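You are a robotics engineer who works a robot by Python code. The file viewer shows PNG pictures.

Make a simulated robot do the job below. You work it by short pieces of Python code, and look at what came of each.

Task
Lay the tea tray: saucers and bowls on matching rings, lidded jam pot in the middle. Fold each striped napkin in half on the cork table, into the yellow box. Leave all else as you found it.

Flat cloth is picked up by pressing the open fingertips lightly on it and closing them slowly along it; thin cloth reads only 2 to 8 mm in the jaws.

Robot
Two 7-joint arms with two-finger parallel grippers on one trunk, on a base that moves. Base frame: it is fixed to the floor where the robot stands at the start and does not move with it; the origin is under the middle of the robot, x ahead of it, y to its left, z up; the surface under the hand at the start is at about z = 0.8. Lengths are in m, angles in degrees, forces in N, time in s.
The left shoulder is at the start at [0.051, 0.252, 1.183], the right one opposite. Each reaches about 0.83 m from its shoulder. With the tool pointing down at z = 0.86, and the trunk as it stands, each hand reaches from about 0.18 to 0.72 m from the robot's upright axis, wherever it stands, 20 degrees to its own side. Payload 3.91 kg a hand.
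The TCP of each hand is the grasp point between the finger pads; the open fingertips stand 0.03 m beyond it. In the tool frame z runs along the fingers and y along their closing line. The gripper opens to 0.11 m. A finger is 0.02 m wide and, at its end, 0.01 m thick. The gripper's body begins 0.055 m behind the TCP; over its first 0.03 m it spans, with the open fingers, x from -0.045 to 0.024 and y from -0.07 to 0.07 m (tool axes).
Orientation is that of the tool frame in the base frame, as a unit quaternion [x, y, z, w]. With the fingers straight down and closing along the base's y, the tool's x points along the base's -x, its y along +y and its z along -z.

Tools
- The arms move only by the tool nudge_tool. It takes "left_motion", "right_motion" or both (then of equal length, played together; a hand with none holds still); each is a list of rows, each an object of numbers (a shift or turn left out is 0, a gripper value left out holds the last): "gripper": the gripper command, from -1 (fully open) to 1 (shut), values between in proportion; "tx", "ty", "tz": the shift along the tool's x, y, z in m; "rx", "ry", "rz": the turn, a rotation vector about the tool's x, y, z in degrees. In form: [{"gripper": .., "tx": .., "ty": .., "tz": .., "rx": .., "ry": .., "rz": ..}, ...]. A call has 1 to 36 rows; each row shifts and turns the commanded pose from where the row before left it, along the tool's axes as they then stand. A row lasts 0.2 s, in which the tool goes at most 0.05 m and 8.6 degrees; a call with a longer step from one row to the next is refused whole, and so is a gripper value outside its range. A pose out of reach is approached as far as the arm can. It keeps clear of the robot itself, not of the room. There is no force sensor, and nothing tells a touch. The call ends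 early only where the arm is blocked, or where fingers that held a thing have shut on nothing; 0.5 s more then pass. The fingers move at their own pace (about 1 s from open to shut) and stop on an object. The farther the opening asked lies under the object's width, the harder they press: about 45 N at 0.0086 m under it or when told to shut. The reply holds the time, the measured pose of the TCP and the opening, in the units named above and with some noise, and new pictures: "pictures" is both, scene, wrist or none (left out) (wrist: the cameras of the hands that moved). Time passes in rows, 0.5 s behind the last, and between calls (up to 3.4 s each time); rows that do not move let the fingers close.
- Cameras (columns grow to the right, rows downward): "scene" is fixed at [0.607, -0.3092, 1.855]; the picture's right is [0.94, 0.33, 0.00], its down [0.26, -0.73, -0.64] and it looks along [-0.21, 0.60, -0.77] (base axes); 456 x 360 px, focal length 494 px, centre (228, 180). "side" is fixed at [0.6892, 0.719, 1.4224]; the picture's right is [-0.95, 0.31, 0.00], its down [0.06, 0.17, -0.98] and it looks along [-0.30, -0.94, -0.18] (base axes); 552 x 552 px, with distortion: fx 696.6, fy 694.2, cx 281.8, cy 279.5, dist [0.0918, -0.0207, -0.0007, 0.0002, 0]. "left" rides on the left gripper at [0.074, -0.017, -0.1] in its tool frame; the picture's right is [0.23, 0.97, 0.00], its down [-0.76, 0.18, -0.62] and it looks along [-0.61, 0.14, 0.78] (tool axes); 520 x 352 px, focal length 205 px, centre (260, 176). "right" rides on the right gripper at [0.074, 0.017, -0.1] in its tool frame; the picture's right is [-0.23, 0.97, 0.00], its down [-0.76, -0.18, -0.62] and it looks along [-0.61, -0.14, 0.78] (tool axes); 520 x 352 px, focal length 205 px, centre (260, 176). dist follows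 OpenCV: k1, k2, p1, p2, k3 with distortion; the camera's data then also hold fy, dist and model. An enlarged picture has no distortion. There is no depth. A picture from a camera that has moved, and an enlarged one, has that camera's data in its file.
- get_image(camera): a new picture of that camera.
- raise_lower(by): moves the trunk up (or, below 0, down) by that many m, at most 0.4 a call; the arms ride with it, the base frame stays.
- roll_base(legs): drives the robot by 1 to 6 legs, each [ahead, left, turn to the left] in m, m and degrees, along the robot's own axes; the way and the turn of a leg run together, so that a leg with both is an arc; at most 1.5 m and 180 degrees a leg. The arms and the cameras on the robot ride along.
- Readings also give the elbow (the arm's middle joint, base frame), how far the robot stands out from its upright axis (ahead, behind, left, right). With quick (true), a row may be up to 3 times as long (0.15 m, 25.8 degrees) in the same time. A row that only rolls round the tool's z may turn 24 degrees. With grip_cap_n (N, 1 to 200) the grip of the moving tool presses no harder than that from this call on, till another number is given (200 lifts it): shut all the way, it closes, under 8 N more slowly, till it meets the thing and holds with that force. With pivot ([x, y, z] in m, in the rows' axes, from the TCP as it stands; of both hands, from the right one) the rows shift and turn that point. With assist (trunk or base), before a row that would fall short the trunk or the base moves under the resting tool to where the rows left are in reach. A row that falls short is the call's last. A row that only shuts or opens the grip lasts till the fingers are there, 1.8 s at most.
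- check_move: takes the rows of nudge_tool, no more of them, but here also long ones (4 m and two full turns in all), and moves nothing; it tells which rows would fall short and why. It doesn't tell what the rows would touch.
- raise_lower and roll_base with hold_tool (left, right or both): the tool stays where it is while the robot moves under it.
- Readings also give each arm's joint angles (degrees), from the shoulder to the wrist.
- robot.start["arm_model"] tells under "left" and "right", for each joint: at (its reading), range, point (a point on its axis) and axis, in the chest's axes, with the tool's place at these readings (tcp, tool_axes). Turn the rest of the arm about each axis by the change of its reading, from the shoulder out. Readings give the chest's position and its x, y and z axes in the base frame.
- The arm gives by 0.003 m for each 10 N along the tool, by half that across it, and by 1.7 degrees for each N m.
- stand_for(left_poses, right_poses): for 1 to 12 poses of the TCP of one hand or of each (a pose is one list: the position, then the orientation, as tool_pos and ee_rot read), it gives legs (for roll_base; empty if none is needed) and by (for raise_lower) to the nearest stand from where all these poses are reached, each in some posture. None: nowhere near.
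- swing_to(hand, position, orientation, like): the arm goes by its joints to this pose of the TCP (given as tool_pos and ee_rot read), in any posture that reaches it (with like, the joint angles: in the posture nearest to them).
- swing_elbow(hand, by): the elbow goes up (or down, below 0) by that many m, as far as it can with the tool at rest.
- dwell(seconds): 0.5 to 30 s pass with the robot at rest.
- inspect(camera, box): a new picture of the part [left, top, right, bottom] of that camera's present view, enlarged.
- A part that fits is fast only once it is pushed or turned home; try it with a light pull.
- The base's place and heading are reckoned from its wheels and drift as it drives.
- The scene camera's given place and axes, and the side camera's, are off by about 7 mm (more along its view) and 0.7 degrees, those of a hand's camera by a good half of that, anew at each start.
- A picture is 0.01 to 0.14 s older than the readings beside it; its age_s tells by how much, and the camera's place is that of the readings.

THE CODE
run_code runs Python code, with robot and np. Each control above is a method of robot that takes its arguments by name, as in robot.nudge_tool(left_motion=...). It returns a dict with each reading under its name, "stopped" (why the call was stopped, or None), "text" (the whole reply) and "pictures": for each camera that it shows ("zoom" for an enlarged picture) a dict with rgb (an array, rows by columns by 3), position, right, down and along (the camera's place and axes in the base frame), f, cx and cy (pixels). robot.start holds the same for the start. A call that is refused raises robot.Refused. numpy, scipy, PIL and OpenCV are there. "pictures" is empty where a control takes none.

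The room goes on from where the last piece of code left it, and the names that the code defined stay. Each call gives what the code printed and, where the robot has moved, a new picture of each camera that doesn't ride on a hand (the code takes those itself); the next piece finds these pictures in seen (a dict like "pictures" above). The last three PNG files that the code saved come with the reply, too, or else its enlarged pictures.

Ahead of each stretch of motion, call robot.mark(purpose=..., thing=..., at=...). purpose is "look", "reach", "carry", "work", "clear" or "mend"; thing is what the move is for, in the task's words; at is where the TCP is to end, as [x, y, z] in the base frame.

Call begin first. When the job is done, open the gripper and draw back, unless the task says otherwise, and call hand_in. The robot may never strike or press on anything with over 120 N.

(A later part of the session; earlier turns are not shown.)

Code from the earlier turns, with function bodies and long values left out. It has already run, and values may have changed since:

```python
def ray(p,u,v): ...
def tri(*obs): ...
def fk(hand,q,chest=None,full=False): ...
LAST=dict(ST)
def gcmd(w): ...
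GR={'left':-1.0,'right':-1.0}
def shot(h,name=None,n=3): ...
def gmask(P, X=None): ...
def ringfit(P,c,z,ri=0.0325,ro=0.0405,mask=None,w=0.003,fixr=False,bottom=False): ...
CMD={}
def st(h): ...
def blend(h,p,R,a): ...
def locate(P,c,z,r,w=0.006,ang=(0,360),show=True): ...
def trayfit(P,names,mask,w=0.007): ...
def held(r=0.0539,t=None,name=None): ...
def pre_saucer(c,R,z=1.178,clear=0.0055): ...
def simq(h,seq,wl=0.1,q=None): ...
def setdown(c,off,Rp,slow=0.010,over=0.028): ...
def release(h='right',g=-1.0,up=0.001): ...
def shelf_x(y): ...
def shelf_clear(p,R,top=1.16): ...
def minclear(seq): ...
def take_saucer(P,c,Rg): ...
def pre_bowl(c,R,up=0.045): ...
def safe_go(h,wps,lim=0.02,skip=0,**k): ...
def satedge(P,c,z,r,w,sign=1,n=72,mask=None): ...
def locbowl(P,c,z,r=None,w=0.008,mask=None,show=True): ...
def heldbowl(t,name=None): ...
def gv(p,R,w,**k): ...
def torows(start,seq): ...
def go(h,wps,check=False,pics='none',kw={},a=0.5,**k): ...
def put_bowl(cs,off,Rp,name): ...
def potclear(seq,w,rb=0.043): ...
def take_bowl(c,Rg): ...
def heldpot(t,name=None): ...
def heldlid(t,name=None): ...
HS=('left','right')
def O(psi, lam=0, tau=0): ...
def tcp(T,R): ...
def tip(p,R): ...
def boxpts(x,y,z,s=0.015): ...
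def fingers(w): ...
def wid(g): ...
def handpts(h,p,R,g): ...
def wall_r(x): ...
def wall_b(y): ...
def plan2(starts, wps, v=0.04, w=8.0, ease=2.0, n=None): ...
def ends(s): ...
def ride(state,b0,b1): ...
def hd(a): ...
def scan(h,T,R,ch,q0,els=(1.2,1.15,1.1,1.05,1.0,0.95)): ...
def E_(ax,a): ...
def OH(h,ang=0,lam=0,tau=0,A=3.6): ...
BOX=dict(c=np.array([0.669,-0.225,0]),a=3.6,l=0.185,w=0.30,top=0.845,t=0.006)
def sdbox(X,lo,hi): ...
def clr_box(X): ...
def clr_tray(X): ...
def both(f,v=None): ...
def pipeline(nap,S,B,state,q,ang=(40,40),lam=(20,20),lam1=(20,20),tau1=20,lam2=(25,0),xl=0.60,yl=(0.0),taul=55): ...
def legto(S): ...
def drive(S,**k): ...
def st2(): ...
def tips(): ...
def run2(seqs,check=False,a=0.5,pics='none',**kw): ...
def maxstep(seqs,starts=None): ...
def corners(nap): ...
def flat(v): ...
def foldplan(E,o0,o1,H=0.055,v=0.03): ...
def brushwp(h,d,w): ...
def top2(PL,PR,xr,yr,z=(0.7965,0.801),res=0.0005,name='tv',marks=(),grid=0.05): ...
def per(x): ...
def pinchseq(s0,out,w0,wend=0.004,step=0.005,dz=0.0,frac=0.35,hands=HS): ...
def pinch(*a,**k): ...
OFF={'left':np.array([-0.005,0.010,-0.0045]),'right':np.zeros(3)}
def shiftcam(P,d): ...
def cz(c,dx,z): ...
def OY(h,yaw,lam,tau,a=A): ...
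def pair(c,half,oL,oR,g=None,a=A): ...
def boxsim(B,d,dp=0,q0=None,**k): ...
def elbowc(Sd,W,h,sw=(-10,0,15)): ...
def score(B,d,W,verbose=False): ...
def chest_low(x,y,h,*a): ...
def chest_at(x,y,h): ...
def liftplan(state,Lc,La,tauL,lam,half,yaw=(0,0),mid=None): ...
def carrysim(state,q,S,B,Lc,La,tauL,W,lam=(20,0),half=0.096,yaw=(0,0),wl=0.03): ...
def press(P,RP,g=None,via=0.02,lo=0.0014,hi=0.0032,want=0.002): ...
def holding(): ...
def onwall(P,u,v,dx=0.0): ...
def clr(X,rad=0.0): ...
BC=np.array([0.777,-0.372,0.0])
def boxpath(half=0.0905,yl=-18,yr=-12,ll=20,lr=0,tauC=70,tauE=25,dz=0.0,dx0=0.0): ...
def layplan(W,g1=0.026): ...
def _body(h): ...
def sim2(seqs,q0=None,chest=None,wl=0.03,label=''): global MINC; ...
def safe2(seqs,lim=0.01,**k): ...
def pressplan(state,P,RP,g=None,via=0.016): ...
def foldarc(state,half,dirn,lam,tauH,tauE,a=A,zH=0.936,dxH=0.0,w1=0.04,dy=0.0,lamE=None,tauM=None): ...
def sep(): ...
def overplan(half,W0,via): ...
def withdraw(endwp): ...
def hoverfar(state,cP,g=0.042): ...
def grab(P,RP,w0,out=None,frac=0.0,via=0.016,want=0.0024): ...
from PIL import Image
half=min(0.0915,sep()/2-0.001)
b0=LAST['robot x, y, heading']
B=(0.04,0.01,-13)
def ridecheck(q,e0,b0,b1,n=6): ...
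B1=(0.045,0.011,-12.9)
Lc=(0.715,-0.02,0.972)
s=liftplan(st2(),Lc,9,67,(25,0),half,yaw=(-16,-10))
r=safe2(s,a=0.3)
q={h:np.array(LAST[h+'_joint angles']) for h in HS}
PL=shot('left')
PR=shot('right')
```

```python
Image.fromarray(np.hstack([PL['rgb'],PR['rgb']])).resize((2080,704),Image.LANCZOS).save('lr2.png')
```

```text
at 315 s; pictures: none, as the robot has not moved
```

View /workdir/runs/start0/lr2.png

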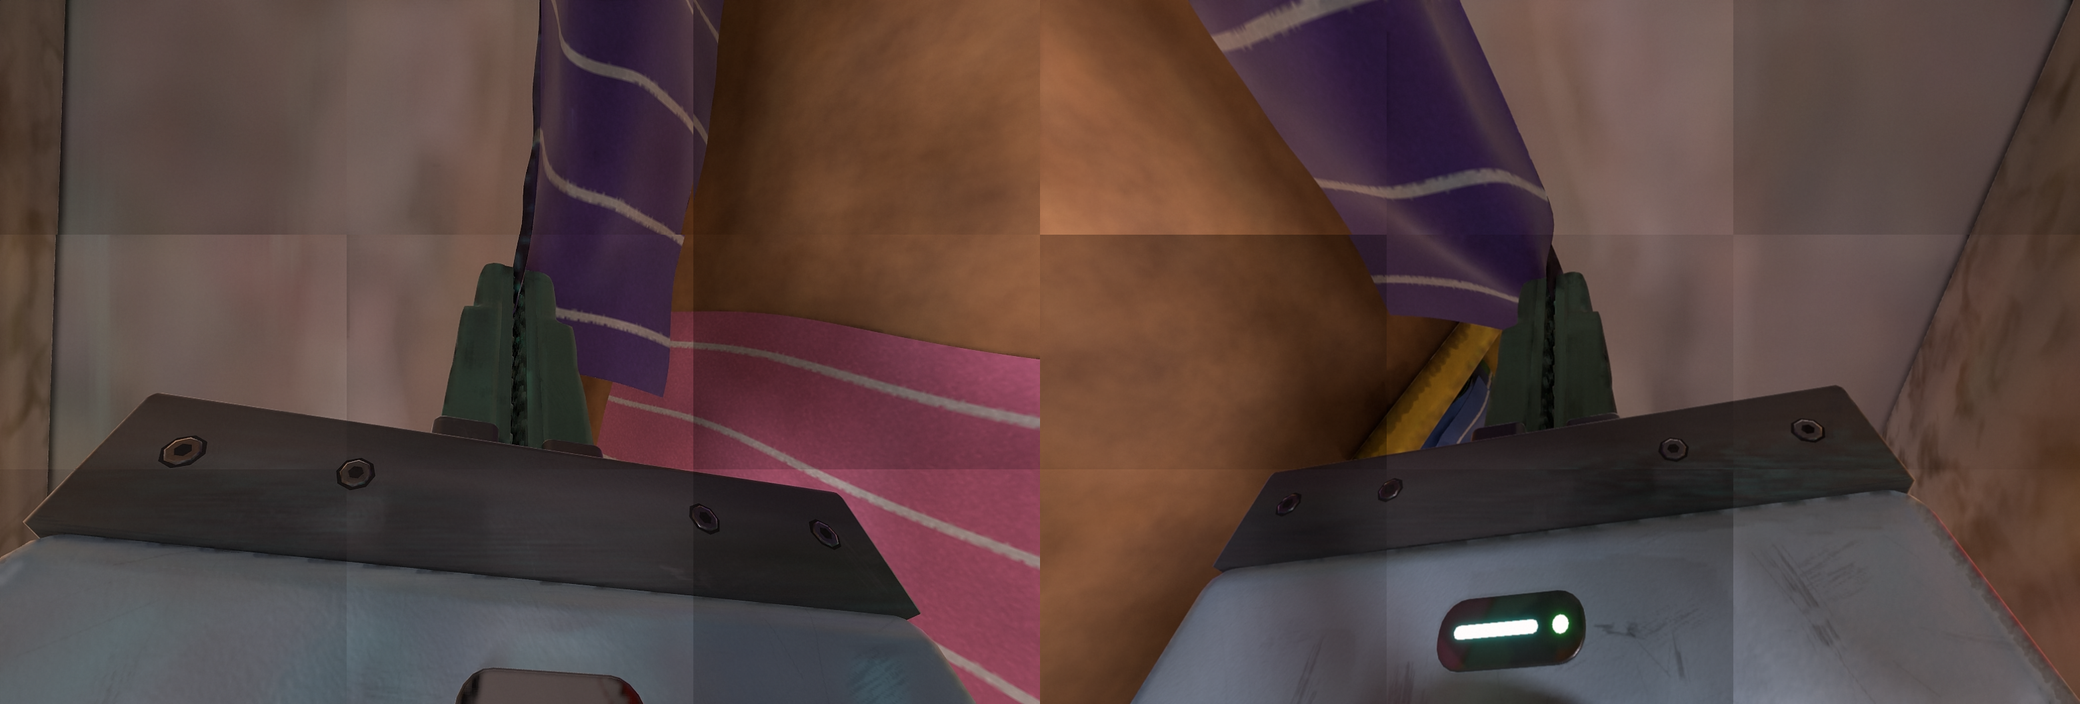

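```python
robot.mark(purpose='carry',thing='purple striped napkin (folded)',at=[0.78,-0.37,0.98])
r=drive(B);print(r['stopped'],holding())
OFF['left']=np.array([-0.005,0.009,-0.0045])
W=boxpath(half=half,dz=0.008)
print(tips(),sep())
s=plan2(st2(),[pair([0.765,-0.24,0.975],half,(-16,22,69),(-10,0,69)),W[0]],v=0.03,w=7.5)
if holding() and not r['stopped']:
    r=safe2(s,a=0.3)
    print(LAST['left_opening'],LAST['right_opening'],holding())
PL=shot('left');PR=shot('right')
Image.fromarray(np.hstack([PL['rgb'],PR['rgb']])).resize((2080,704),Image.LANCZOS).save('lr.png')
```

```text
t=316.1 stopped=None base=[0.0371, 0.0118, -12.6] chest=[0.102, -0.0047, 1.0427]
 left p=[ 0.6611 -0.0712  0.979 ] tilt=69.4 yaw=-107.5 open=0.0022 elbow=[0.485, 0.3579, 1.051] q=[ 128   39  -93  113 -149   46  -10]
 right p=[ 0.6453 -0.2782  0.9845] tilt=67.0 yaw=79.1 open=0.0019 elbow=[0.2891, -0.4798, 1.128] q=[ 146   36 -112  111 -147   66    6]
None True
{'left': array([ 0.6839, -0.0934,  0.967 ]), 'right': array([ 0.676 , -0.2845,  0.9712])} 0.1824896553964317
 l n=11 err 0.000 step 8 lim q5:12 d 0.41-0.60 hand[sh,wr,wb,box,tray][ 37 257  84  87 115] arm[sh,wr][ 32 393] end[ 127   -1  -93   55 -145   37  -17] el[0.49 0.13 1.05]
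 r n=11 err 0.000 step 6 lim q5:16 d 0.41-0.57 hand[sh,wr,wb,box,tray][32 42 82 93 76] arm[sh,wr][35 43] end[ 140   33 -118   64 -133   23  -21] el[ 0.31 -0.47  1.1 ]
      hand-hand 0.060 hand-arm 0.125 min 0.032
t=319.1 stopped=None base=[0.0371, 0.0117, -12.7] chest=[0.1022, -0.0046, 1.0419]
 left p=[ 0.7755 -0.2509  0.9792] tilt=71.3 yaw=-103.8 open=0.0022 elbow=[0.4889, 0.129, 1.043] q=[ 126   -1  -93   55 -146   37  -18]
 right p=[ 0.7858 -0.4563  0.985 ] tilt=70.0 yaw=81.6 open=0.0019 elbow=[0.3079, -0.471, 1.1001] q=[ 141   33 -119   64 -133   22  -19]
   left rows 11 err mm [ 0.5 -0.1 -0.2] rot [-0.15 -0.    0.17] tip [ 0.8017 -0.2696  0.9683]
   right rows 11 err mm [-0.3  0.2  0.4] rot [-0.05  0.03 -0.15] tip [ 0.8174 -0.4611  0.9734]
0.0022 0.0019 True
at 319 s; pictures: scene, side
```

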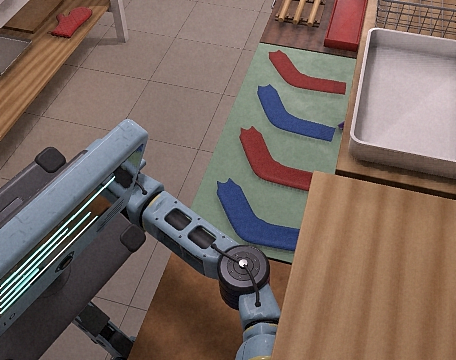

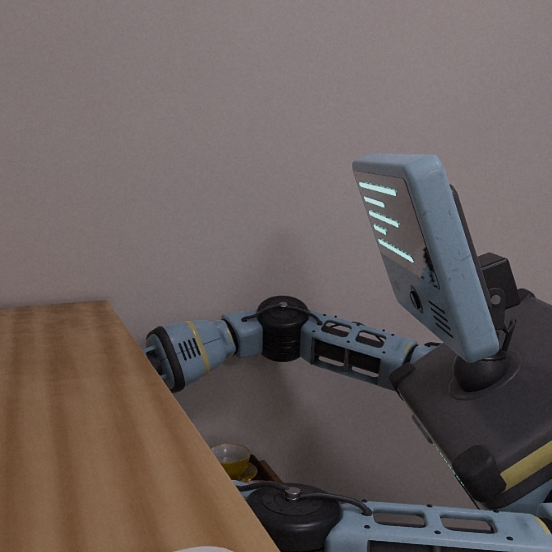

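View /workdir/runs/start0/lr.png

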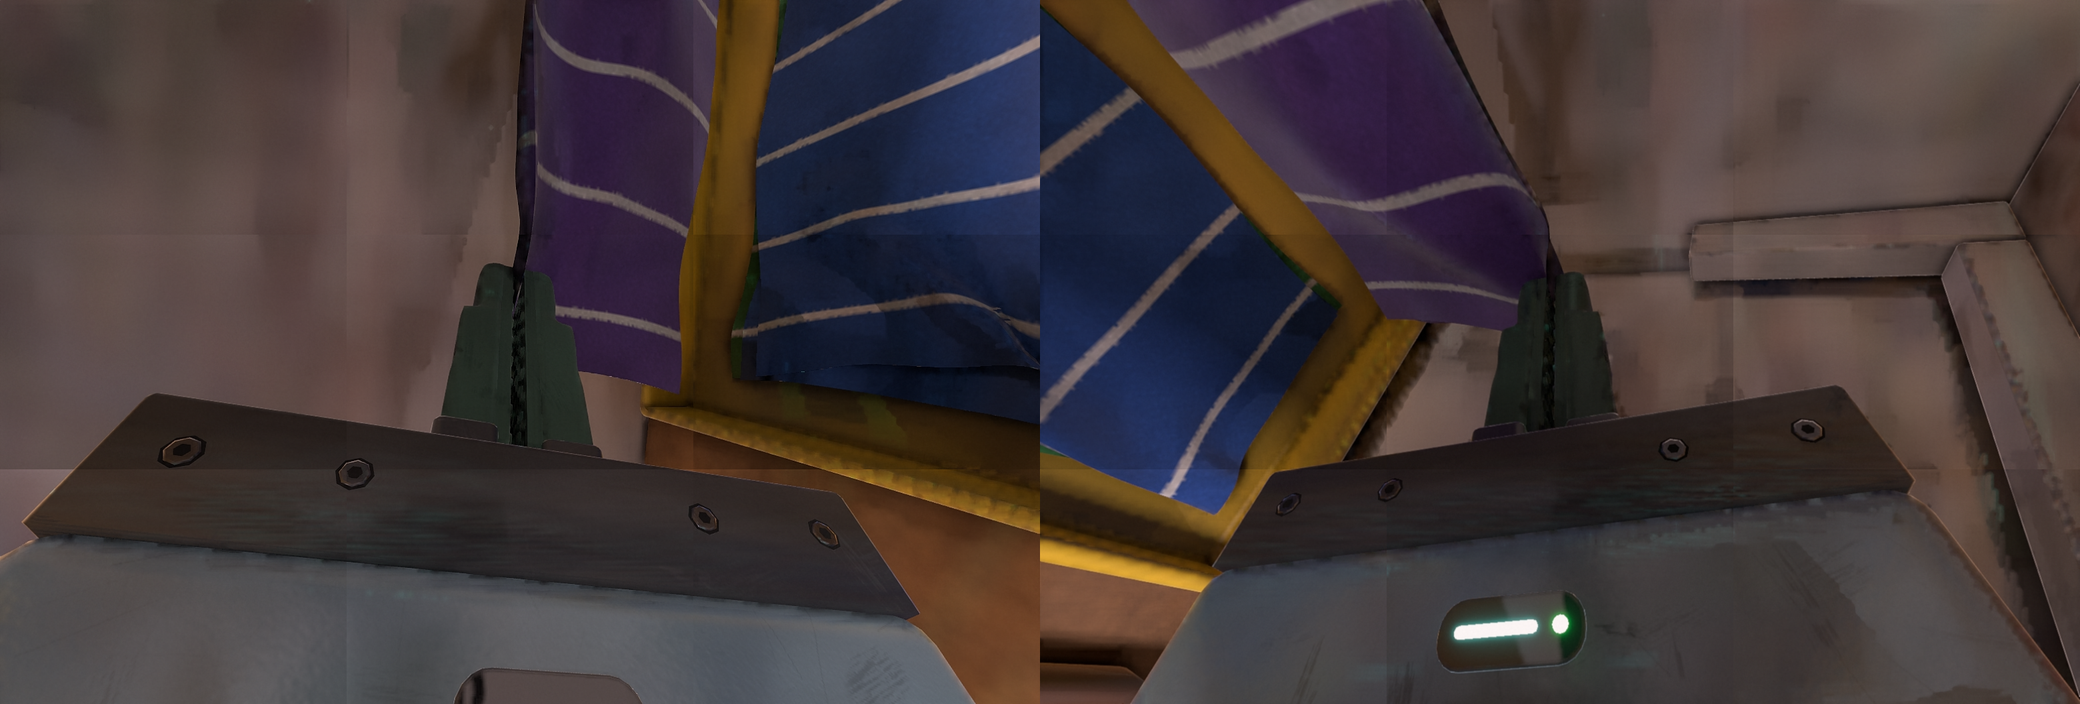

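```python
print(BOX,BC)
cs=[BOX['c']+E_('z',BOX['a'])@np.array([x,y,0]) for x in (0,BOX['l']) for y in (0,-BOX['w'])];print(np.round(cs,3))
top2(PL,PR,(0.64,0.92),(-0.56,-0.18),z=(0.8405,0.845),res=0.0005,grid=0.02)
```

```text
{'c': array([ 0.671, -0.227,  0.   ]), 'a': 3.6, 'l': 0.195, 'w': 0.308, 'top': 0.845, 't': 0.006} [ 0.777 -0.372  0.   ]
[[ 0.671 -0.227  0.   ]
 [ 0.69  -0.534  0.   ]
 [ 0.866 -0.215  0.   ]
 [ 0.885 -0.522  0.   ]]
at 319 s; pictures: tv.png
```

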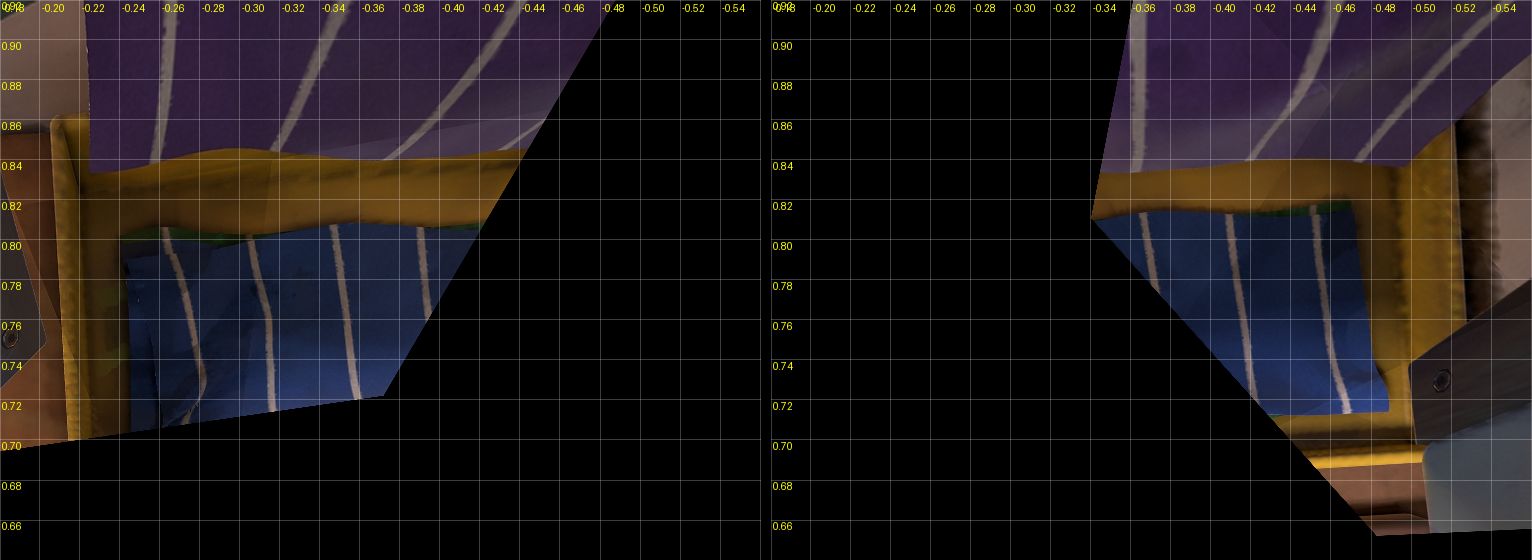

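```python
def ony(p,u,v,y):
    o,d=ray(p,u,v);return o+d*(y-o[1])/d[1]
for y in (-0.262,-0.267,-0.272): print('L',ony(PL,681*1.5,336*1.5,y).round(3),ony(PL,688*1.5,233*1.5,y-0.047).round(3))
for y in (-0.456,-0.461,-0.466): print('R',ony(PR,337*1.5,286*1.5,y).round(3),ony(PR,255*1.5,193*1.5,y+0.047).round(3))
print(tri((PL,707*1.5,131*1.5),(PR,130*1.5,68*1.5)))
for w in W: print(w[0][0].round(3),w[1][0].round(3))
s,e=layplan(W[1:]);sim2(s)
```

```text
L [ 0.591 -0.262  1.118] [ 0.819 -0.309  0.868]
L [ 0.298 -0.267  1.445] [ 0.835 -0.314  0.851]
L [ 0.006 -0.272  1.772] [ 0.85  -0.319  0.834]
R [ 0.818 -0.456  0.882] [ 0.819 -0.409  0.874]
R [ 0.824 -0.461  0.874] [ 0.832 -0.414  0.856]
R [ 0.83  -0.466  0.865] [ 0.845 -0.419  0.837]
(array([ 0.8237, -0.3626,  0.858 ]), [0.0014, 0.0014])
[ 0.801 -0.269  0.968] [ 0.818 -0.461  0.973]
[ 0.808 -0.269  0.95 ] [ 0.825 -0.461  0.954]
[ 0.821 -0.268  0.933] [ 0.838 -0.46   0.937]
[ 0.813 -0.269  0.916] [ 0.83 -0.46  0.92]
[ 0.768 -0.272  0.872] [ 0.785 -0.463  0.877]
[ 0.723 -0.274  0.844] [ 0.74  -0.466  0.848]
 l n=13 err 0.000 step 10 lim q2:7 d 0.60-0.63 hand[sh,wr,wb,box,tray][ 41 222  67  15  48] arm[sh,wr][ 41 348] end[ 122  -15  -82   29 -103   61  -46] el[0.45 0.05 1.02]
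 r n=13 err 0.000 step 16 lim q3:25 d 0.58-0.62 hand[sh,wr,wb,box,tray][31 25 65 20 40] arm[sh,wr][28 43] end[ 133   26 -109   43  -77   61  -82] el[ 0.34 -0.44  1.07]
      hand-hand 0.040 hand-arm 0.112 min 0.015
at 319 s; pictures: none, as the robot has not moved
```

```python
robot.mark(purpose='carry',thing='purple striped napkin (folded) into the yellow box',at=list(np.round(e['left'][0],3)))
r=safe2(s,a=0.3)
print(r['stopped'],LAST['left_opening'],LAST['right_opening'])
PL=shot('left');PR=shot('right')
Image.fromarray(np.hstack([PL['rgb'],PR['rgb']])).resize((2080,704),Image.LANCZOS).save('lr.png')
```

```text
l n=13 err 0.000 step 10 lim q2:7 d 0.60-0.63 hand[sh,wr,wb,box,tray][ 41 222  67  15  48] arm[sh,wr][ 41 348] end[ 122  -15  -82   29 -103   61  -46] el[0.45 0.05 1.02]
 r n=13 err 0.000 step 16 lim q3:25 d 0.58-0.62 hand[sh,wr,wb,box,tray][31 25 65 20 40] arm[sh,wr][28 43] end[ 133   26 -109   43  -77   61  -82] el[ 0.34 -0.44  1.07]
      hand-hand 0.040 hand-arm 0.112 min 0.015
t=322.0 stopped=None base=[0.0371, 0.0117, -12.7] chest=[0.1017, -0.0043, 1.0436]
 left p=[ 0.7195 -0.26    0.8772] tilt=34.1 yaw=-99.5 open=0.0022 elbow=[0.4561, 0.061, 1.0281] q=[ 122  -14  -84   31 -103   58  -45]
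 right p=[ 0.7272 -0.4646  0.8803] tilt=25.8 yaw=85.4 open=0.0019 elbow=[0.337, -0.44, 1.0739] q=[ 134   26 -113   44  -74   58  -82]
   left rows 13 err mm [7.7 0.8 4.7] rot [-0.46 -3.2  -0.52] tip [ 0.7325 -0.2739  0.849 ]
   right rows 13 err mm [1.7 0.2 1.5] rot [-0.24 -0.74  0.11] tip [ 0.7419 -0.4659  0.8497]
None 0.0022 0.0019
at 322 s; pictures: scene, side
```

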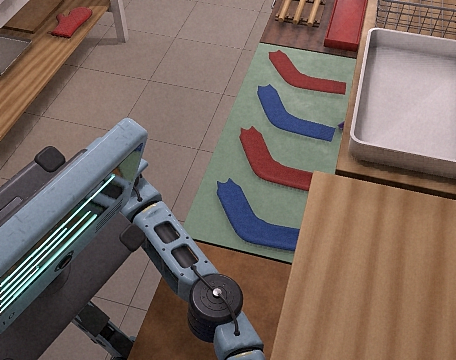

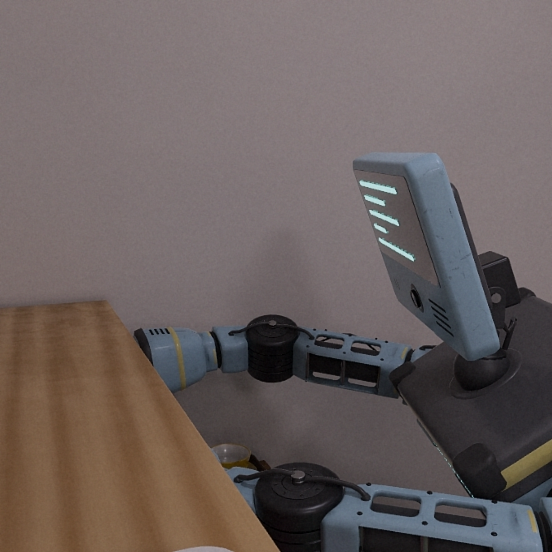

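View /workdir/runs/start0/lr.png

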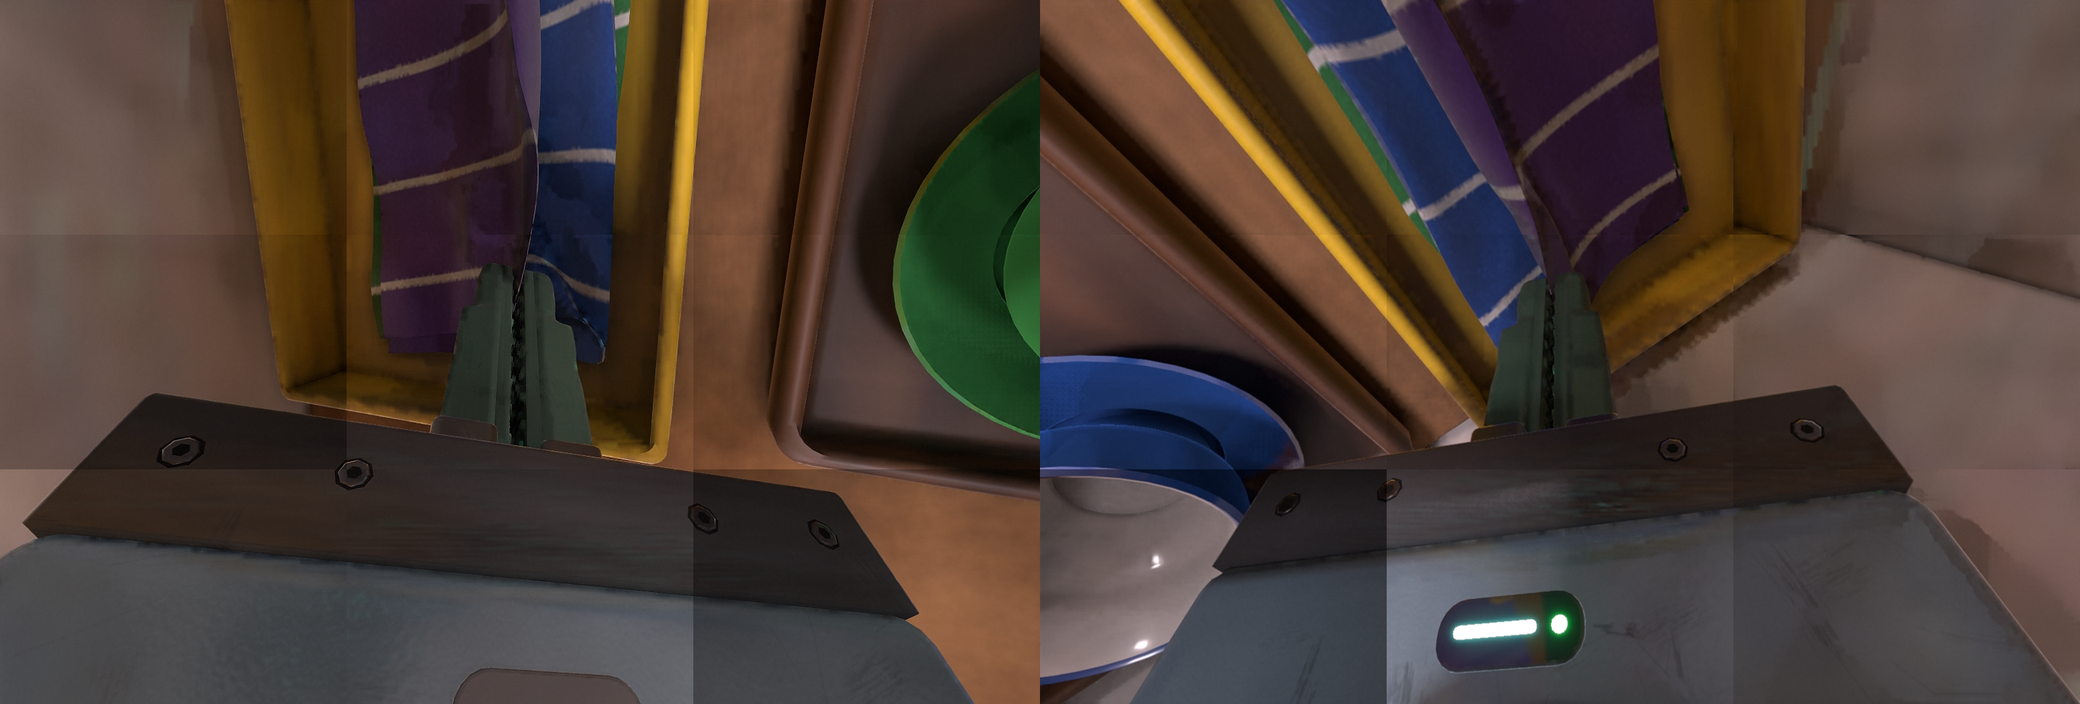

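```python
print(r['text'][:1800]); print(GR,CMD)
top2(PL,PR,(0.64,0.92),(-0.56,-0.18),z=(0.808,0.8125),res=0.0005,grid=0.02)
```

```text
time: 322.0
left_tool_pos: [0.7195, -0.26, 0.8772]
left_ee_rot: [-0.585, 0.757, -0.292, 0.027]
left_opening: 0.0022
left_joint angles: [122.5, -14.2, -84.3, 30.7, -102.7, 58.4, -45.4]
left_elbow: [0.4561, 0.061, 1.0281]
left hand out of reach, approached as far as the arm can: row 10 (row 10: the arm would meet the robot's body; short by 0.006 m and 2.0 degrees)
right_tool_pos: [0.7272, -0.4646, 0.8803]
right_ee_rot: [0.717, 0.661, 0.15, 0.165]
right_opening: 0.0019
right_joint angles: [133.8, 26.0, -112.9, 43.5, -74.0, 58.3, -82.1]
right_elbow: [0.337, -0.44, 1.0739]
left joints allow a turn about the tool's z of: [90.0, 0.0]
right joints allow a turn about the tool's z of: [260.0, -90.0]
trunk travel left (down, up): [-0.292, 0.222]
robot x, y, heading: [0.0371, 0.0117, -12.7]
stands out: [0.81, 0.32, 0.32, 0.44]
chest position: [0.1017, -0.0043, 1.0436]
chest axes: [[0.8092, -0.1817, -0.5587], [0.2191, 0.9757, -0.0001], [0.5452, -0.1224, 0.8293]]
{'left': 0.5273, 'right': 0.5273} {'left': (array([ 0.7195, -0.26  ,  0.8772]), array([[-0.315 , -0.8688,  0.382 ],
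       [-0.9003,  0.1461, -0.41  ],
       [ 0.3004, -0.4731, -0.8282]])), 'right': (array([ 0.726 , -0.4648,  0.8793]), array([[ 0.0831,  0.9015,  0.4247],
       [ 0.9965, -0.0748, -0.0362],
       [-0.0009,  0.4262, -0.9046]]))}
at 322 s; pictures: tv.png
```

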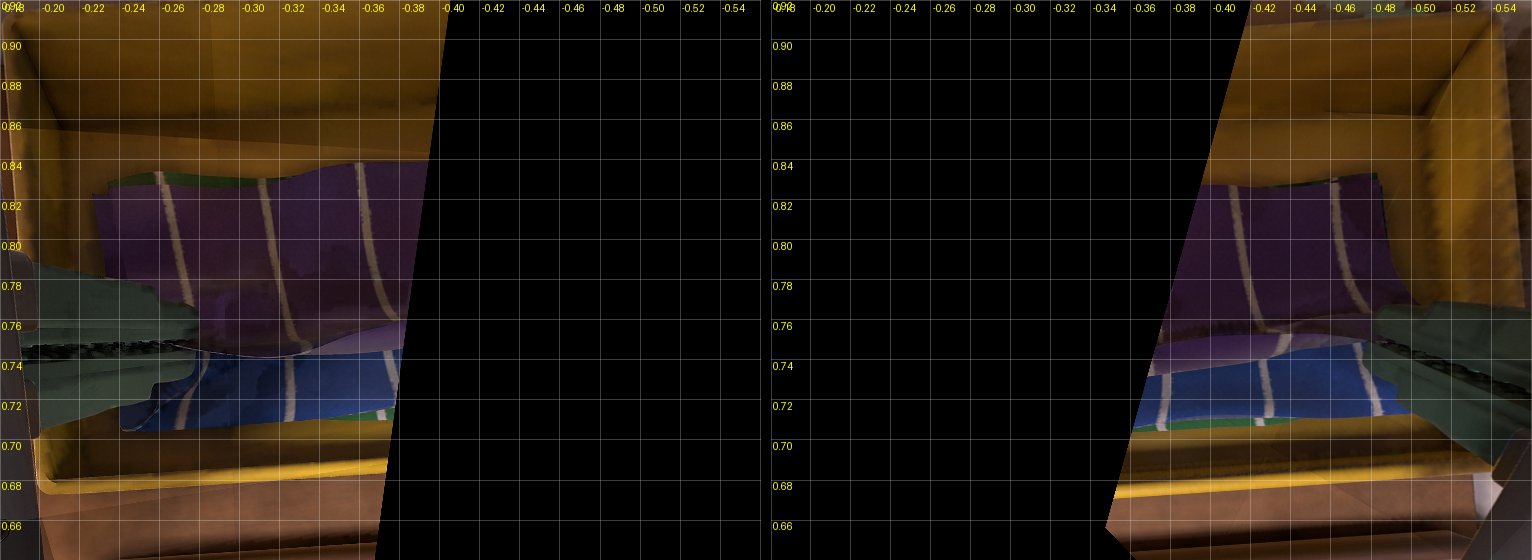

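```python
GR['left']=GR['right']=1.0
for tl,tr,ll,dxl,dxr in ((28,24,20,0.721,0.732),(28,24,23,0.721,0.732),(26,22,24,0.719,0.730)):
    wp=((np.array([dxl,-0.274,0.840]),OY('left',-13,ll,tl),None),(np.array([dxr,-0.466,0.843]),OY('right',-8,0,tr),None))
    s=plan2(st2(),[wp],v=0.012,ease=1);e=ends(s)
    for h in HS:
        p,R,g=e[h];s[h]+=[(p,R,gcmd(0.015)),(p,R,gcmd(0.026))]
    sim2(s);run2(s,check=True)
```

```text
l n=5 err 0.000 step 4 lim q2:9 d 0.63-0.63 hand[sh,wr,wb,box,tray][ 51 224 119  10  41] arm[sh,wr][ 51 352] end[ 122  -12  -86   38 -104   58  -40] el[0.46 0.07 1.02]
 r n=5 err 0.000 step 1 lim q3:34 d 0.61-0.62 hand[sh,wr,wb,box,tray][ 32  25 137  11  34] arm[sh,wr][29 42] end[ 134   27 -113   45  -74   60  -82] el[ 0.33 -0.44  1.07]
      hand-hand 0.042 hand-arm 0.114 min 0.010
5 rows: every row is in reach
 l n=5 err 0.000 step 5 lim q2:9 d 0.62-0.63 hand[sh,wr,wb,box,tray][ 51 226 118  11  43] arm[sh,wr][ 52 354] end[ 121   -9  -85   41 -104   56  -41] el[0.47 0.09 1.02]
 r n=5 err 0.000 step 1 lim q3:34 d 0.61-0.62 hand[sh,wr,wb,box,tray][ 32  25 137  11  34] arm[sh,wr][29 42] end[ 134   27 -113   45  -74   60  -82] el[ 0.33 -0.44  1.07]
      hand-hand 0.043 hand-arm 0.115 min 0.011
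5 rows: every row is in reach
 l n=5 err 0.000 step 4 lim q2:9 d 0.62-0.63 hand[sh,wr,wb,box,tray][ 51 226 118   9  42] arm[sh,wr][ 52 354] end[ 121  -10  -83   39 -102   57  -43] el[0.47 0.08 1.02]
 r n=5 err 0.000 step 1 lim q3:34 d 0.62-0.62 hand[sh,wr,wb,box,tray][ 31  25 137  10  37] arm[sh,wr][29 42] end[ 133   26 -112   42  -73   62  -84] el[ 0.34 -0.44  1.07]
      hand-hand 0.044 hand-arm 0.116 min 0.009
5 rows: every row is in reach
at 322 s; pictures: scene, side
```

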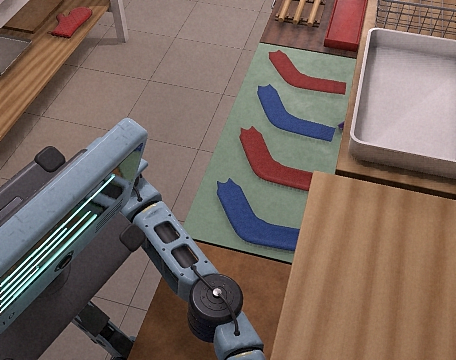

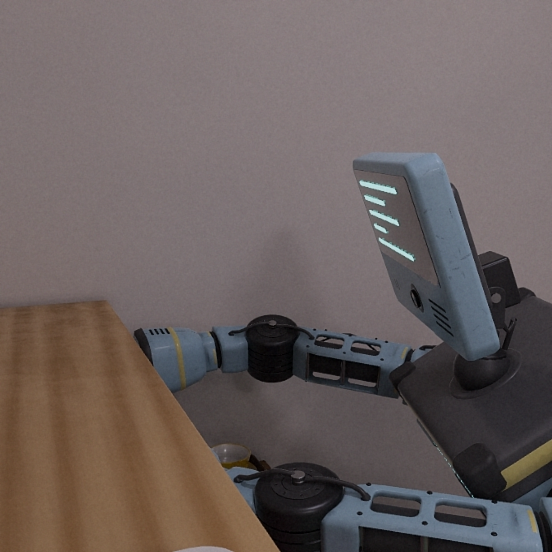

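```python
wp=((np.array([0.721,-0.274,0.840]),OY('left',-13,23,28),None),(np.array([0.732,-0.466,0.843]),OY('right',-8,0,24),None))
s=plan2(st2(),[wp],v=0.012,ease=1);e=ends(s)
for h in HS:
    p,R,g=e[h];s[h]+=[(p,R,gcmd(0.015)),(p,R,gcmd(0.026))]
r=safe2(s,lim=0.009,a=0.3)
print(r['stopped'],LAST['left_opening'],LAST['right_opening'],'out of reach' in r['text'])
if min(LAST['left_opening'],LAST['right_opening'])>0.02:
    s=withdraw([pair([0.705,-0.31,0.888],0.095,(-10,20,43),(-6,2,45))])
    robot.mark(purpose='clear',thing='purple striped napkin in the yellow box',at=list(np.round(s['left'][-1][0],3)))
    r=safe2(s,lim=0.008,a=0.3)
    if r: print('out of reach' in r['text'])
PL=shot('left');PR=shot('right')
Image.fromarray(np.hstack([PL['rgb'],PR['rgb']])).resize((2080,704),Image.LANCZOS).save('lr.png')
top2(PL,PR,(0.64,0.92),(-0.56,-0.18),z=(0.808,0.8125),res=0.0005,grid=0.02)
```

```text
l n=5 err 0.000 step 5 lim q2:9 d 0.62-0.63 hand[sh,wr,wb,box,tray][ 51 226 118  11  43] arm[sh,wr][ 52 354] end[ 121   -9  -85   41 -104   56  -41] el[0.47 0.09 1.02]
 r n=5 err 0.000 step 1 lim q3:34 d 0.61-0.62 hand[sh,wr,wb,box,tray][ 32  25 137  11  34] arm[sh,wr][29 42] end[ 134   27 -113   45  -74   60  -82] el[ 0.33 -0.44  1.07]
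      hand-hand 0.043 hand-arm 0.115 min 0.011
t=323.3 stopped=None base=[0.0371, 0.0117, -12.7] chest=[0.1017, -0.0043, 1.0436]
 left p=[ 0.7085 -0.258   0.8682] tilt=35.4 yaw=-99.4 open=0.0262 elbow=[0.471, 0.0859, 1.0179] q=[ 121   -9  -85   40 -104   57  -41]
 right p=[ 0.7195 -0.4643  0.8751] tilt=24.4 yaw=85.3 open=0.0259 elbow=[0.3339, -0.4451, 1.075] q=[ 134   27 -113   46  -74   59  -81]
   left rows 5 err mm [-0.2  0.5  0.6] rot [0.1  0.22 0.07] tip [ 0.7207 -0.2734  0.8405]
   right rows 5 err mm [1.3 0.6 1. ] rot [-0.25 -0.42 -0.37] tip [ 0.7335 -0.4656  0.8441]
None 0.0262 0.0259 False
 l n=8 err 0.000 step 10 lim q2:14 d 0.52-0.62 hand[sh,wr,wb,box,tray][ 42 234 126  10  43] arm[sh,wr][ 44 365] end[ 126    9  -92   82 -127   61   -8] el[0.5  0.19 1.04]
 r n=8 err 0.000 step 9 lim q1:27 d 0.51-0.61 hand[sh,wr,wb,box,tray][ 19  25 143  12  34] arm[sh,wr][21 18] end[ 143   42 -117   85 -103   39  -47] el[ 0.27 -0.51  1.1 ]
      hand-hand 0.050 hand-arm 0.123 min 0.010
t=325.3 stopped=None base=[0.0371, 0.0116, -12.7] chest=[0.1017, -0.0047, 1.0428]
 left p=[ 0.6738 -0.1914  0.9074] tilt=46.6 yaw=-96.4 open=0.0262 elbow=[0.503, 0.1911, 1.054] q=[ 128   10  -95   82 -126   60   -7]
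 right p=[ 0.6878 -0.4056  0.9129] tilt=45.5 yaw=87.6 open=0.0259 elbow=[0.268, -0.504, 1.1169] q=[ 146   41 -122   85 -101   35  -46]
   left rows 8 err mm [0.1 0.8 0.5] rot [-0.21  0.09 -0.17] tip [ 0.6941 -0.2055  0.8841]
   right rows 8 err mm [ 0.9 -0.6  0.9] rot [ 0.2  -0.49  0.25] tip [ 0.7121 -0.4052  0.8891]
False
at 325 s; pictures: scene, side, tv.png
```

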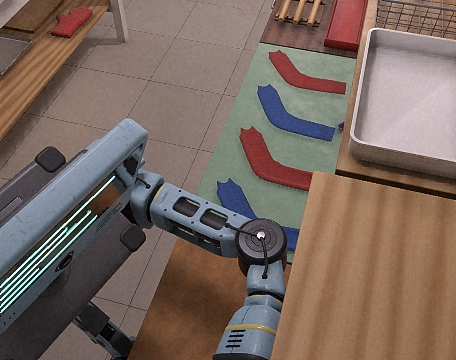

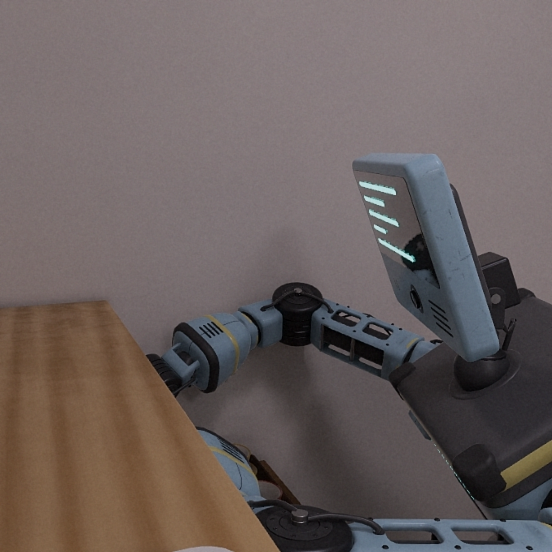

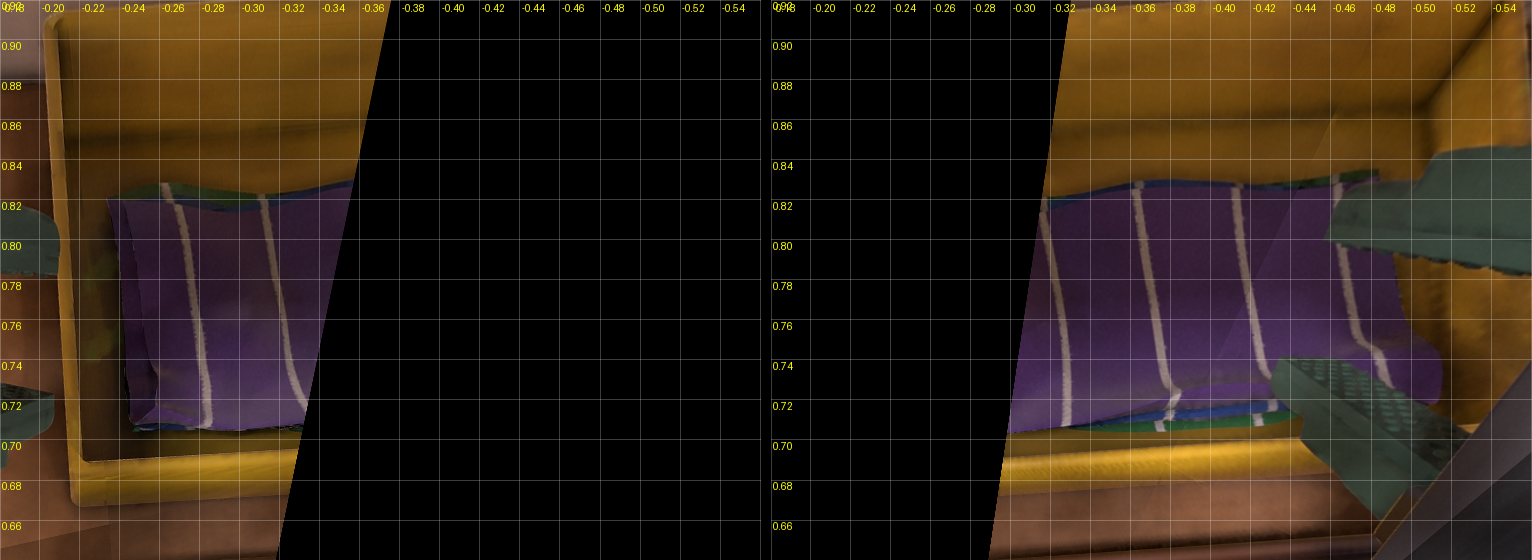

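View /workdir/runs/start0/lr.png

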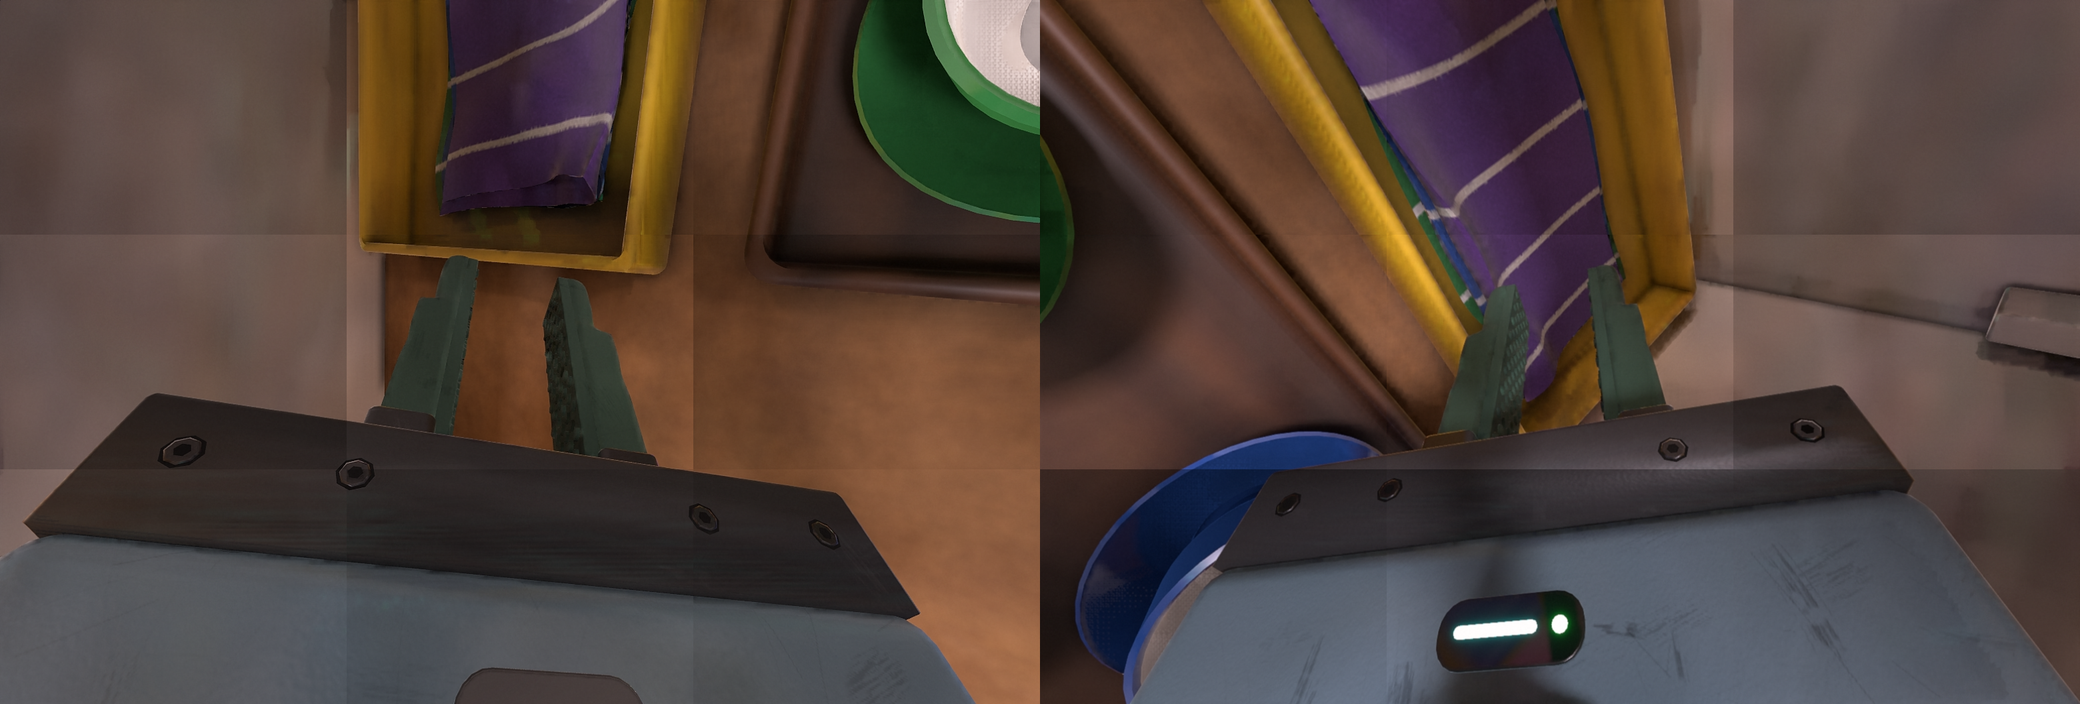

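```python
b0=LAST['robot x, y, heading'];q0={h:np.array(LAST[h+'_joint angles']) for h in HS}
OFFB=OFF['left'].copy()
cP=np.array([0.692,0.196,0.832])
for S in ((0.06,0.16,3),(0.05,0.12,6),(0.05,0.10,9),(0.04,0.08,12)):
    print('S',S,'ride',ridecheck(q0,st2(),b0,S,n=12))
    e=ride(st2(),b0,S);print({h:tip(*e[h][:2]).round(3) for h in HS});ch=chest_at(*S)
    OFF['left']=np.array([0.002,0.008,-0.0045])
    s=hoverfar(e,cP);q=sim2(s,q0=q0,chest=ch,label='hov')
    PP=pair([0.692,0.196,0.799],0.093,(-3,7,0),(-3,6,0));P={h:x[0] for h,x in zip(HS,PP)};RP={h:x[1] for h,x in zip(HS,PP)}
    s=pressplan(ends(s),P,RP);q=sim2(s,q0=q,chest=ch,label='prs')
    e={h:(p,R,1.0) for h,(p,R,g) in ends(s).items()}
    s=foldarc(e,0.0915,-1,(12,5),52,20,tauM=38,dy=-0.03,dxH=-0.01,lamE=(15,2));q=sim2(s,q0=q,chest=ch,label='fld')
    OFF['left']=OFFB
```

```text
S (0.06, 0.16, 3) ride [0.026 0.015 0.044 0.018 0.009 0.036]
{'left': array([0.751, 0.128, 0.884]), 'right': array([ 0.822, -0.059,  0.888])}
hov l n=13 err 0.000 step 8 lim q6:31 d 0.45-0.56 hand[sh,wr,wb,box,tray][  8 610  98 325 323] arm[sh,wr][  7 727] end[127  22 -92  70 -81  83 -42] el[0.45 0.53 1.05]
hov r n=13 err 0.000 step 9 lim q1:22 d 0.45-0.56 hand[sh,wr,wb,box,tray][ 26 393  40 111 135] arm[sh,wr][  2 240] end[ 136   18 -107   68  -70   77  -44] el[ 0.48 -0.14  1.09]
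      hand-hand 0.034 hand-arm 0.139 min 0.002
prs l n=6 err 0.000 step 1 lim q6:31 d 0.56-0.56 hand[sh,wr,wb,box,tray][ 12 753 100 443 441] arm[sh,wr][ 12 848] end[124  20 -94  68 -83  82 -45] el[0.45 0.52 1.03]
prs r n=6 err 0.000 step 2 lim q1:34 d 0.56-0.56 hand[sh,wr,wb,box,tray][ 31 564 103 273 270] arm[sh,wr][ 10 365] end[ 133   17 -109   68  -72   74  -40] el[ 0.49 -0.14  1.07]
      hand-hand 0.024 hand-arm 0.127 min 0.010
fld l n=25 err 0.000 step 8 lim q4:22 d 0.37-0.56 hand[sh,wr,wb,box,tray][ 11 739 100 444 423] arm[sh,wr][ 10 848] end[123  35 -88 110 -86  78 -14] el[0.41 0.6  1.03]
fld r n=25 err 0.000 step 9 lim q4:20 d 0.35-0.56 hand[sh,wr,wb,box,tray][ 29 548 103 263 240] arm[sh,wr][  8 261] end[ 141   33 -107  110  -78   76  -17] el[ 0.45 -0.23  1.11]
      hand-hand 0.024 hand-arm 0.127 min 0.008
S (0.05, 0.12, 6) ride [0.034 0.021 0.044 0.018 0.009 0.036]
{'left': array([0.742, 0.125, 0.884]), 'right': array([ 0.822, -0.058,  0.888])}
hov l n=13 err 0.000 step 8 lim q6:30 d 0.47-0.58 hand[sh,wr,wb,box,tray][  8 602 102 317 315] arm[sh,wr][  8 715] end[127  19 -92  62 -80  84 -50] el[0.42 0.5  1.05]
hov r n=13 err 0.000 step 9 lim q1:22 d 0.46-0.57 hand[sh,wr,wb,box,tray][ 26 386  39 107 134] arm[sh,wr][  1 219] end[ 135   16 -106   65  -70   77  -42] el[ 0.49 -0.15  1.09]
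      hand-hand 0.034 hand-arm 0.135 min 0.001
prs l n=6 err 0.000 step 1 lim q6:30 d 0.58-0.58 hand[sh,wr,wb,box,tray][ 12 753 100 443 441] arm[sh,wr][ 12 843] end[124  18 -94  61 -82  83 -52] el[0.43 0.49 1.03]
prs r n=6 err 0.000 step 2 lim q1:35 d 0.57-0.57 hand[sh,wr,wb,box,tray][ 31 564 103 273 270] arm[sh,wr][ 11 357] end[ 132   15 -108   65  -72   75  -38] el[ 0.49 -0.15  1.07]
      hand-hand 0.024 hand-arm 0.123 min 0.011
fld l n=25 err 0.000 step 8 lim q4:25 d 0.38-0.58 hand[sh,wr,wb,box,tray][ 11 739 100 444 423] arm[sh,wr][ 11 843] end[124  35 -88 106 -84  78 -22] el[0.38 0.58 1.03]
fld r n=25 err 0.000 step 9 lim q1:20 d 0.37-0.57 hand[sh,wr,wb,box,tray][ 29 548 103 263 240] arm[sh,wr][  8 257] end[ 140   31 -106  107  -78   77  -14] el[ 0.47 -0.23  1.11]
      hand-hand 0.024 hand-arm 0.123 min 0.008
S (0.05, 0.1, 9) ride [0.037 0.026 0.044 0.018 0.004 0.033]
{'left': array([0.741, 0.141, 0.884]), 'right': array([ 0.83 , -0.038,  0.888])}
hov l n=13 err 0.000 step 8 lim q6:29 d 0.48-0.59 hand[sh,wr,wb,box,tray][  8 613 102 327 325] arm[sh,wr][  8 722] end[126  15 -92  57 -80  85 -54] el[0.41 0.47 1.05]
hov r n=13 err 0.000 step 8 lim q1:22 d 0.46-0.57 hand[sh,wr,wb,box,tray][ 25 398  30 119 149] arm[sh,wr][ -1 218] end[ 135   19 -107   68  -71   77  -39] el[ 0.5  -0.16  1.09]
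      hand-hand 0.034 hand-arm 0.132 min -0.001
prs l n=6 err 0.000 step 1 lim q6:29 d 0.59-0.59 hand[sh,wr,wb,box,tray][ 12 753 100 443 441] arm[sh,wr][ 12 840] end[124  14 -93  56 -82  83 -57] el[0.41 0.47 1.03]
prs r n=6 err 0.000 step 2 lim q1:34 d 0.57-0.57 hand[sh,wr,wb,box,tray][ 31 564 103 273 270] arm[sh,wr][  9 345] end[ 133   18 -108   68  -73   74  -35] el[ 0.51 -0.16  1.07]
      hand-hand 0.024 hand-arm 0.120 min 0.009
fld l n=25 err 0.000 step 9 lim q4:27 d 0.39-0.59 hand[sh,wr,wb,box,tray][ 11 739 100 444 423] arm[sh,wr][ 12 840] end[124  34 -88 103 -83  78 -26] el[0.36 0.57 1.03]
fld r n=25 err 0.000 step 9 lim q1:19 d 0.36-0.57 hand[sh,wr,wb,box,tray][ 29 548 103 263 240] arm[sh,wr][  5 254] end[ 140   32 -106  109  -79   77  -11] el[ 0.48 -0.24  1.11]
      hand-hand 0.024 hand-arm 0.120 min 0.005
S (0.04, 0.08, 12) ride [0.041 0.038 0.044 0.018 0.002 0.035]
{'left': array([0.728, 0.157, 0.884]), 'right': array([ 0.827, -0.017,  0.888])}
hov l n=13 err 0.000 step 10 lim q6:28 d 0.50-0.61 hand[sh,wr,wb,box,tray][  8 625 102 338 335] arm[sh,wr][  9 729] end[126   8 -91  45 -80  87 -62] el[0.39 0.43 1.04]
hov r n=13 err 0.000 step 8 lim q1:22 d 0.46-0.57 hand[sh,wr,wb,box,tray][ 25 410  32 134 159] arm[sh,wr][ -2 219] end[ 135   20 -107   67  -71   77  -38] el[ 0.51 -0.16  1.09]
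      hand-hand 0.034 hand-arm 0.127 min -0.002
prs l n=6 err 0.000 step 1 lim q6:28 d 0.61-0.62 hand[sh,wr,wb,box,tray][ 12 753 100 443 441] arm[sh,wr][ 12 834] end[123   7 -93  43 -82  85 -65] el[0.4  0.42 1.03]
prs r n=6 err 0.000 step 2 lim q1:34 d 0.57-0.57 hand[sh,wr,wb,box,tray][ 31 564 103 273 270] arm[sh,wr][  9 342] end[ 133   19 -108   66  -73   74  -34] el[ 0.51 -0.16  1.07]
      hand-hand 0.024 hand-arm 0.115 min 0.009
fld l n=25 err 0.000 step 11 lim q2:29 d 0.41-0.62 hand[sh,wr,wb,box,tray][ 11 739 100 444 423] arm[sh,wr][ 12 834] end[124  30 -88  98 -82  79 -32] el[0.34 0.55 1.03]
fld r n=25 err 0.000 step 9 lim q1:19 d 0.37-0.57 hand[sh,wr,wb,box,tray][ 29 548 103 263 240] arm[sh,wr][  4 253] end[ 140   33 -106  108  -79   77  -10] el[ 0.49 -0.24  1.11]
      hand-hand 0.024 hand-arm 0.115 min 0.004
at 325 s; pictures: none, as the robot has not moved
```

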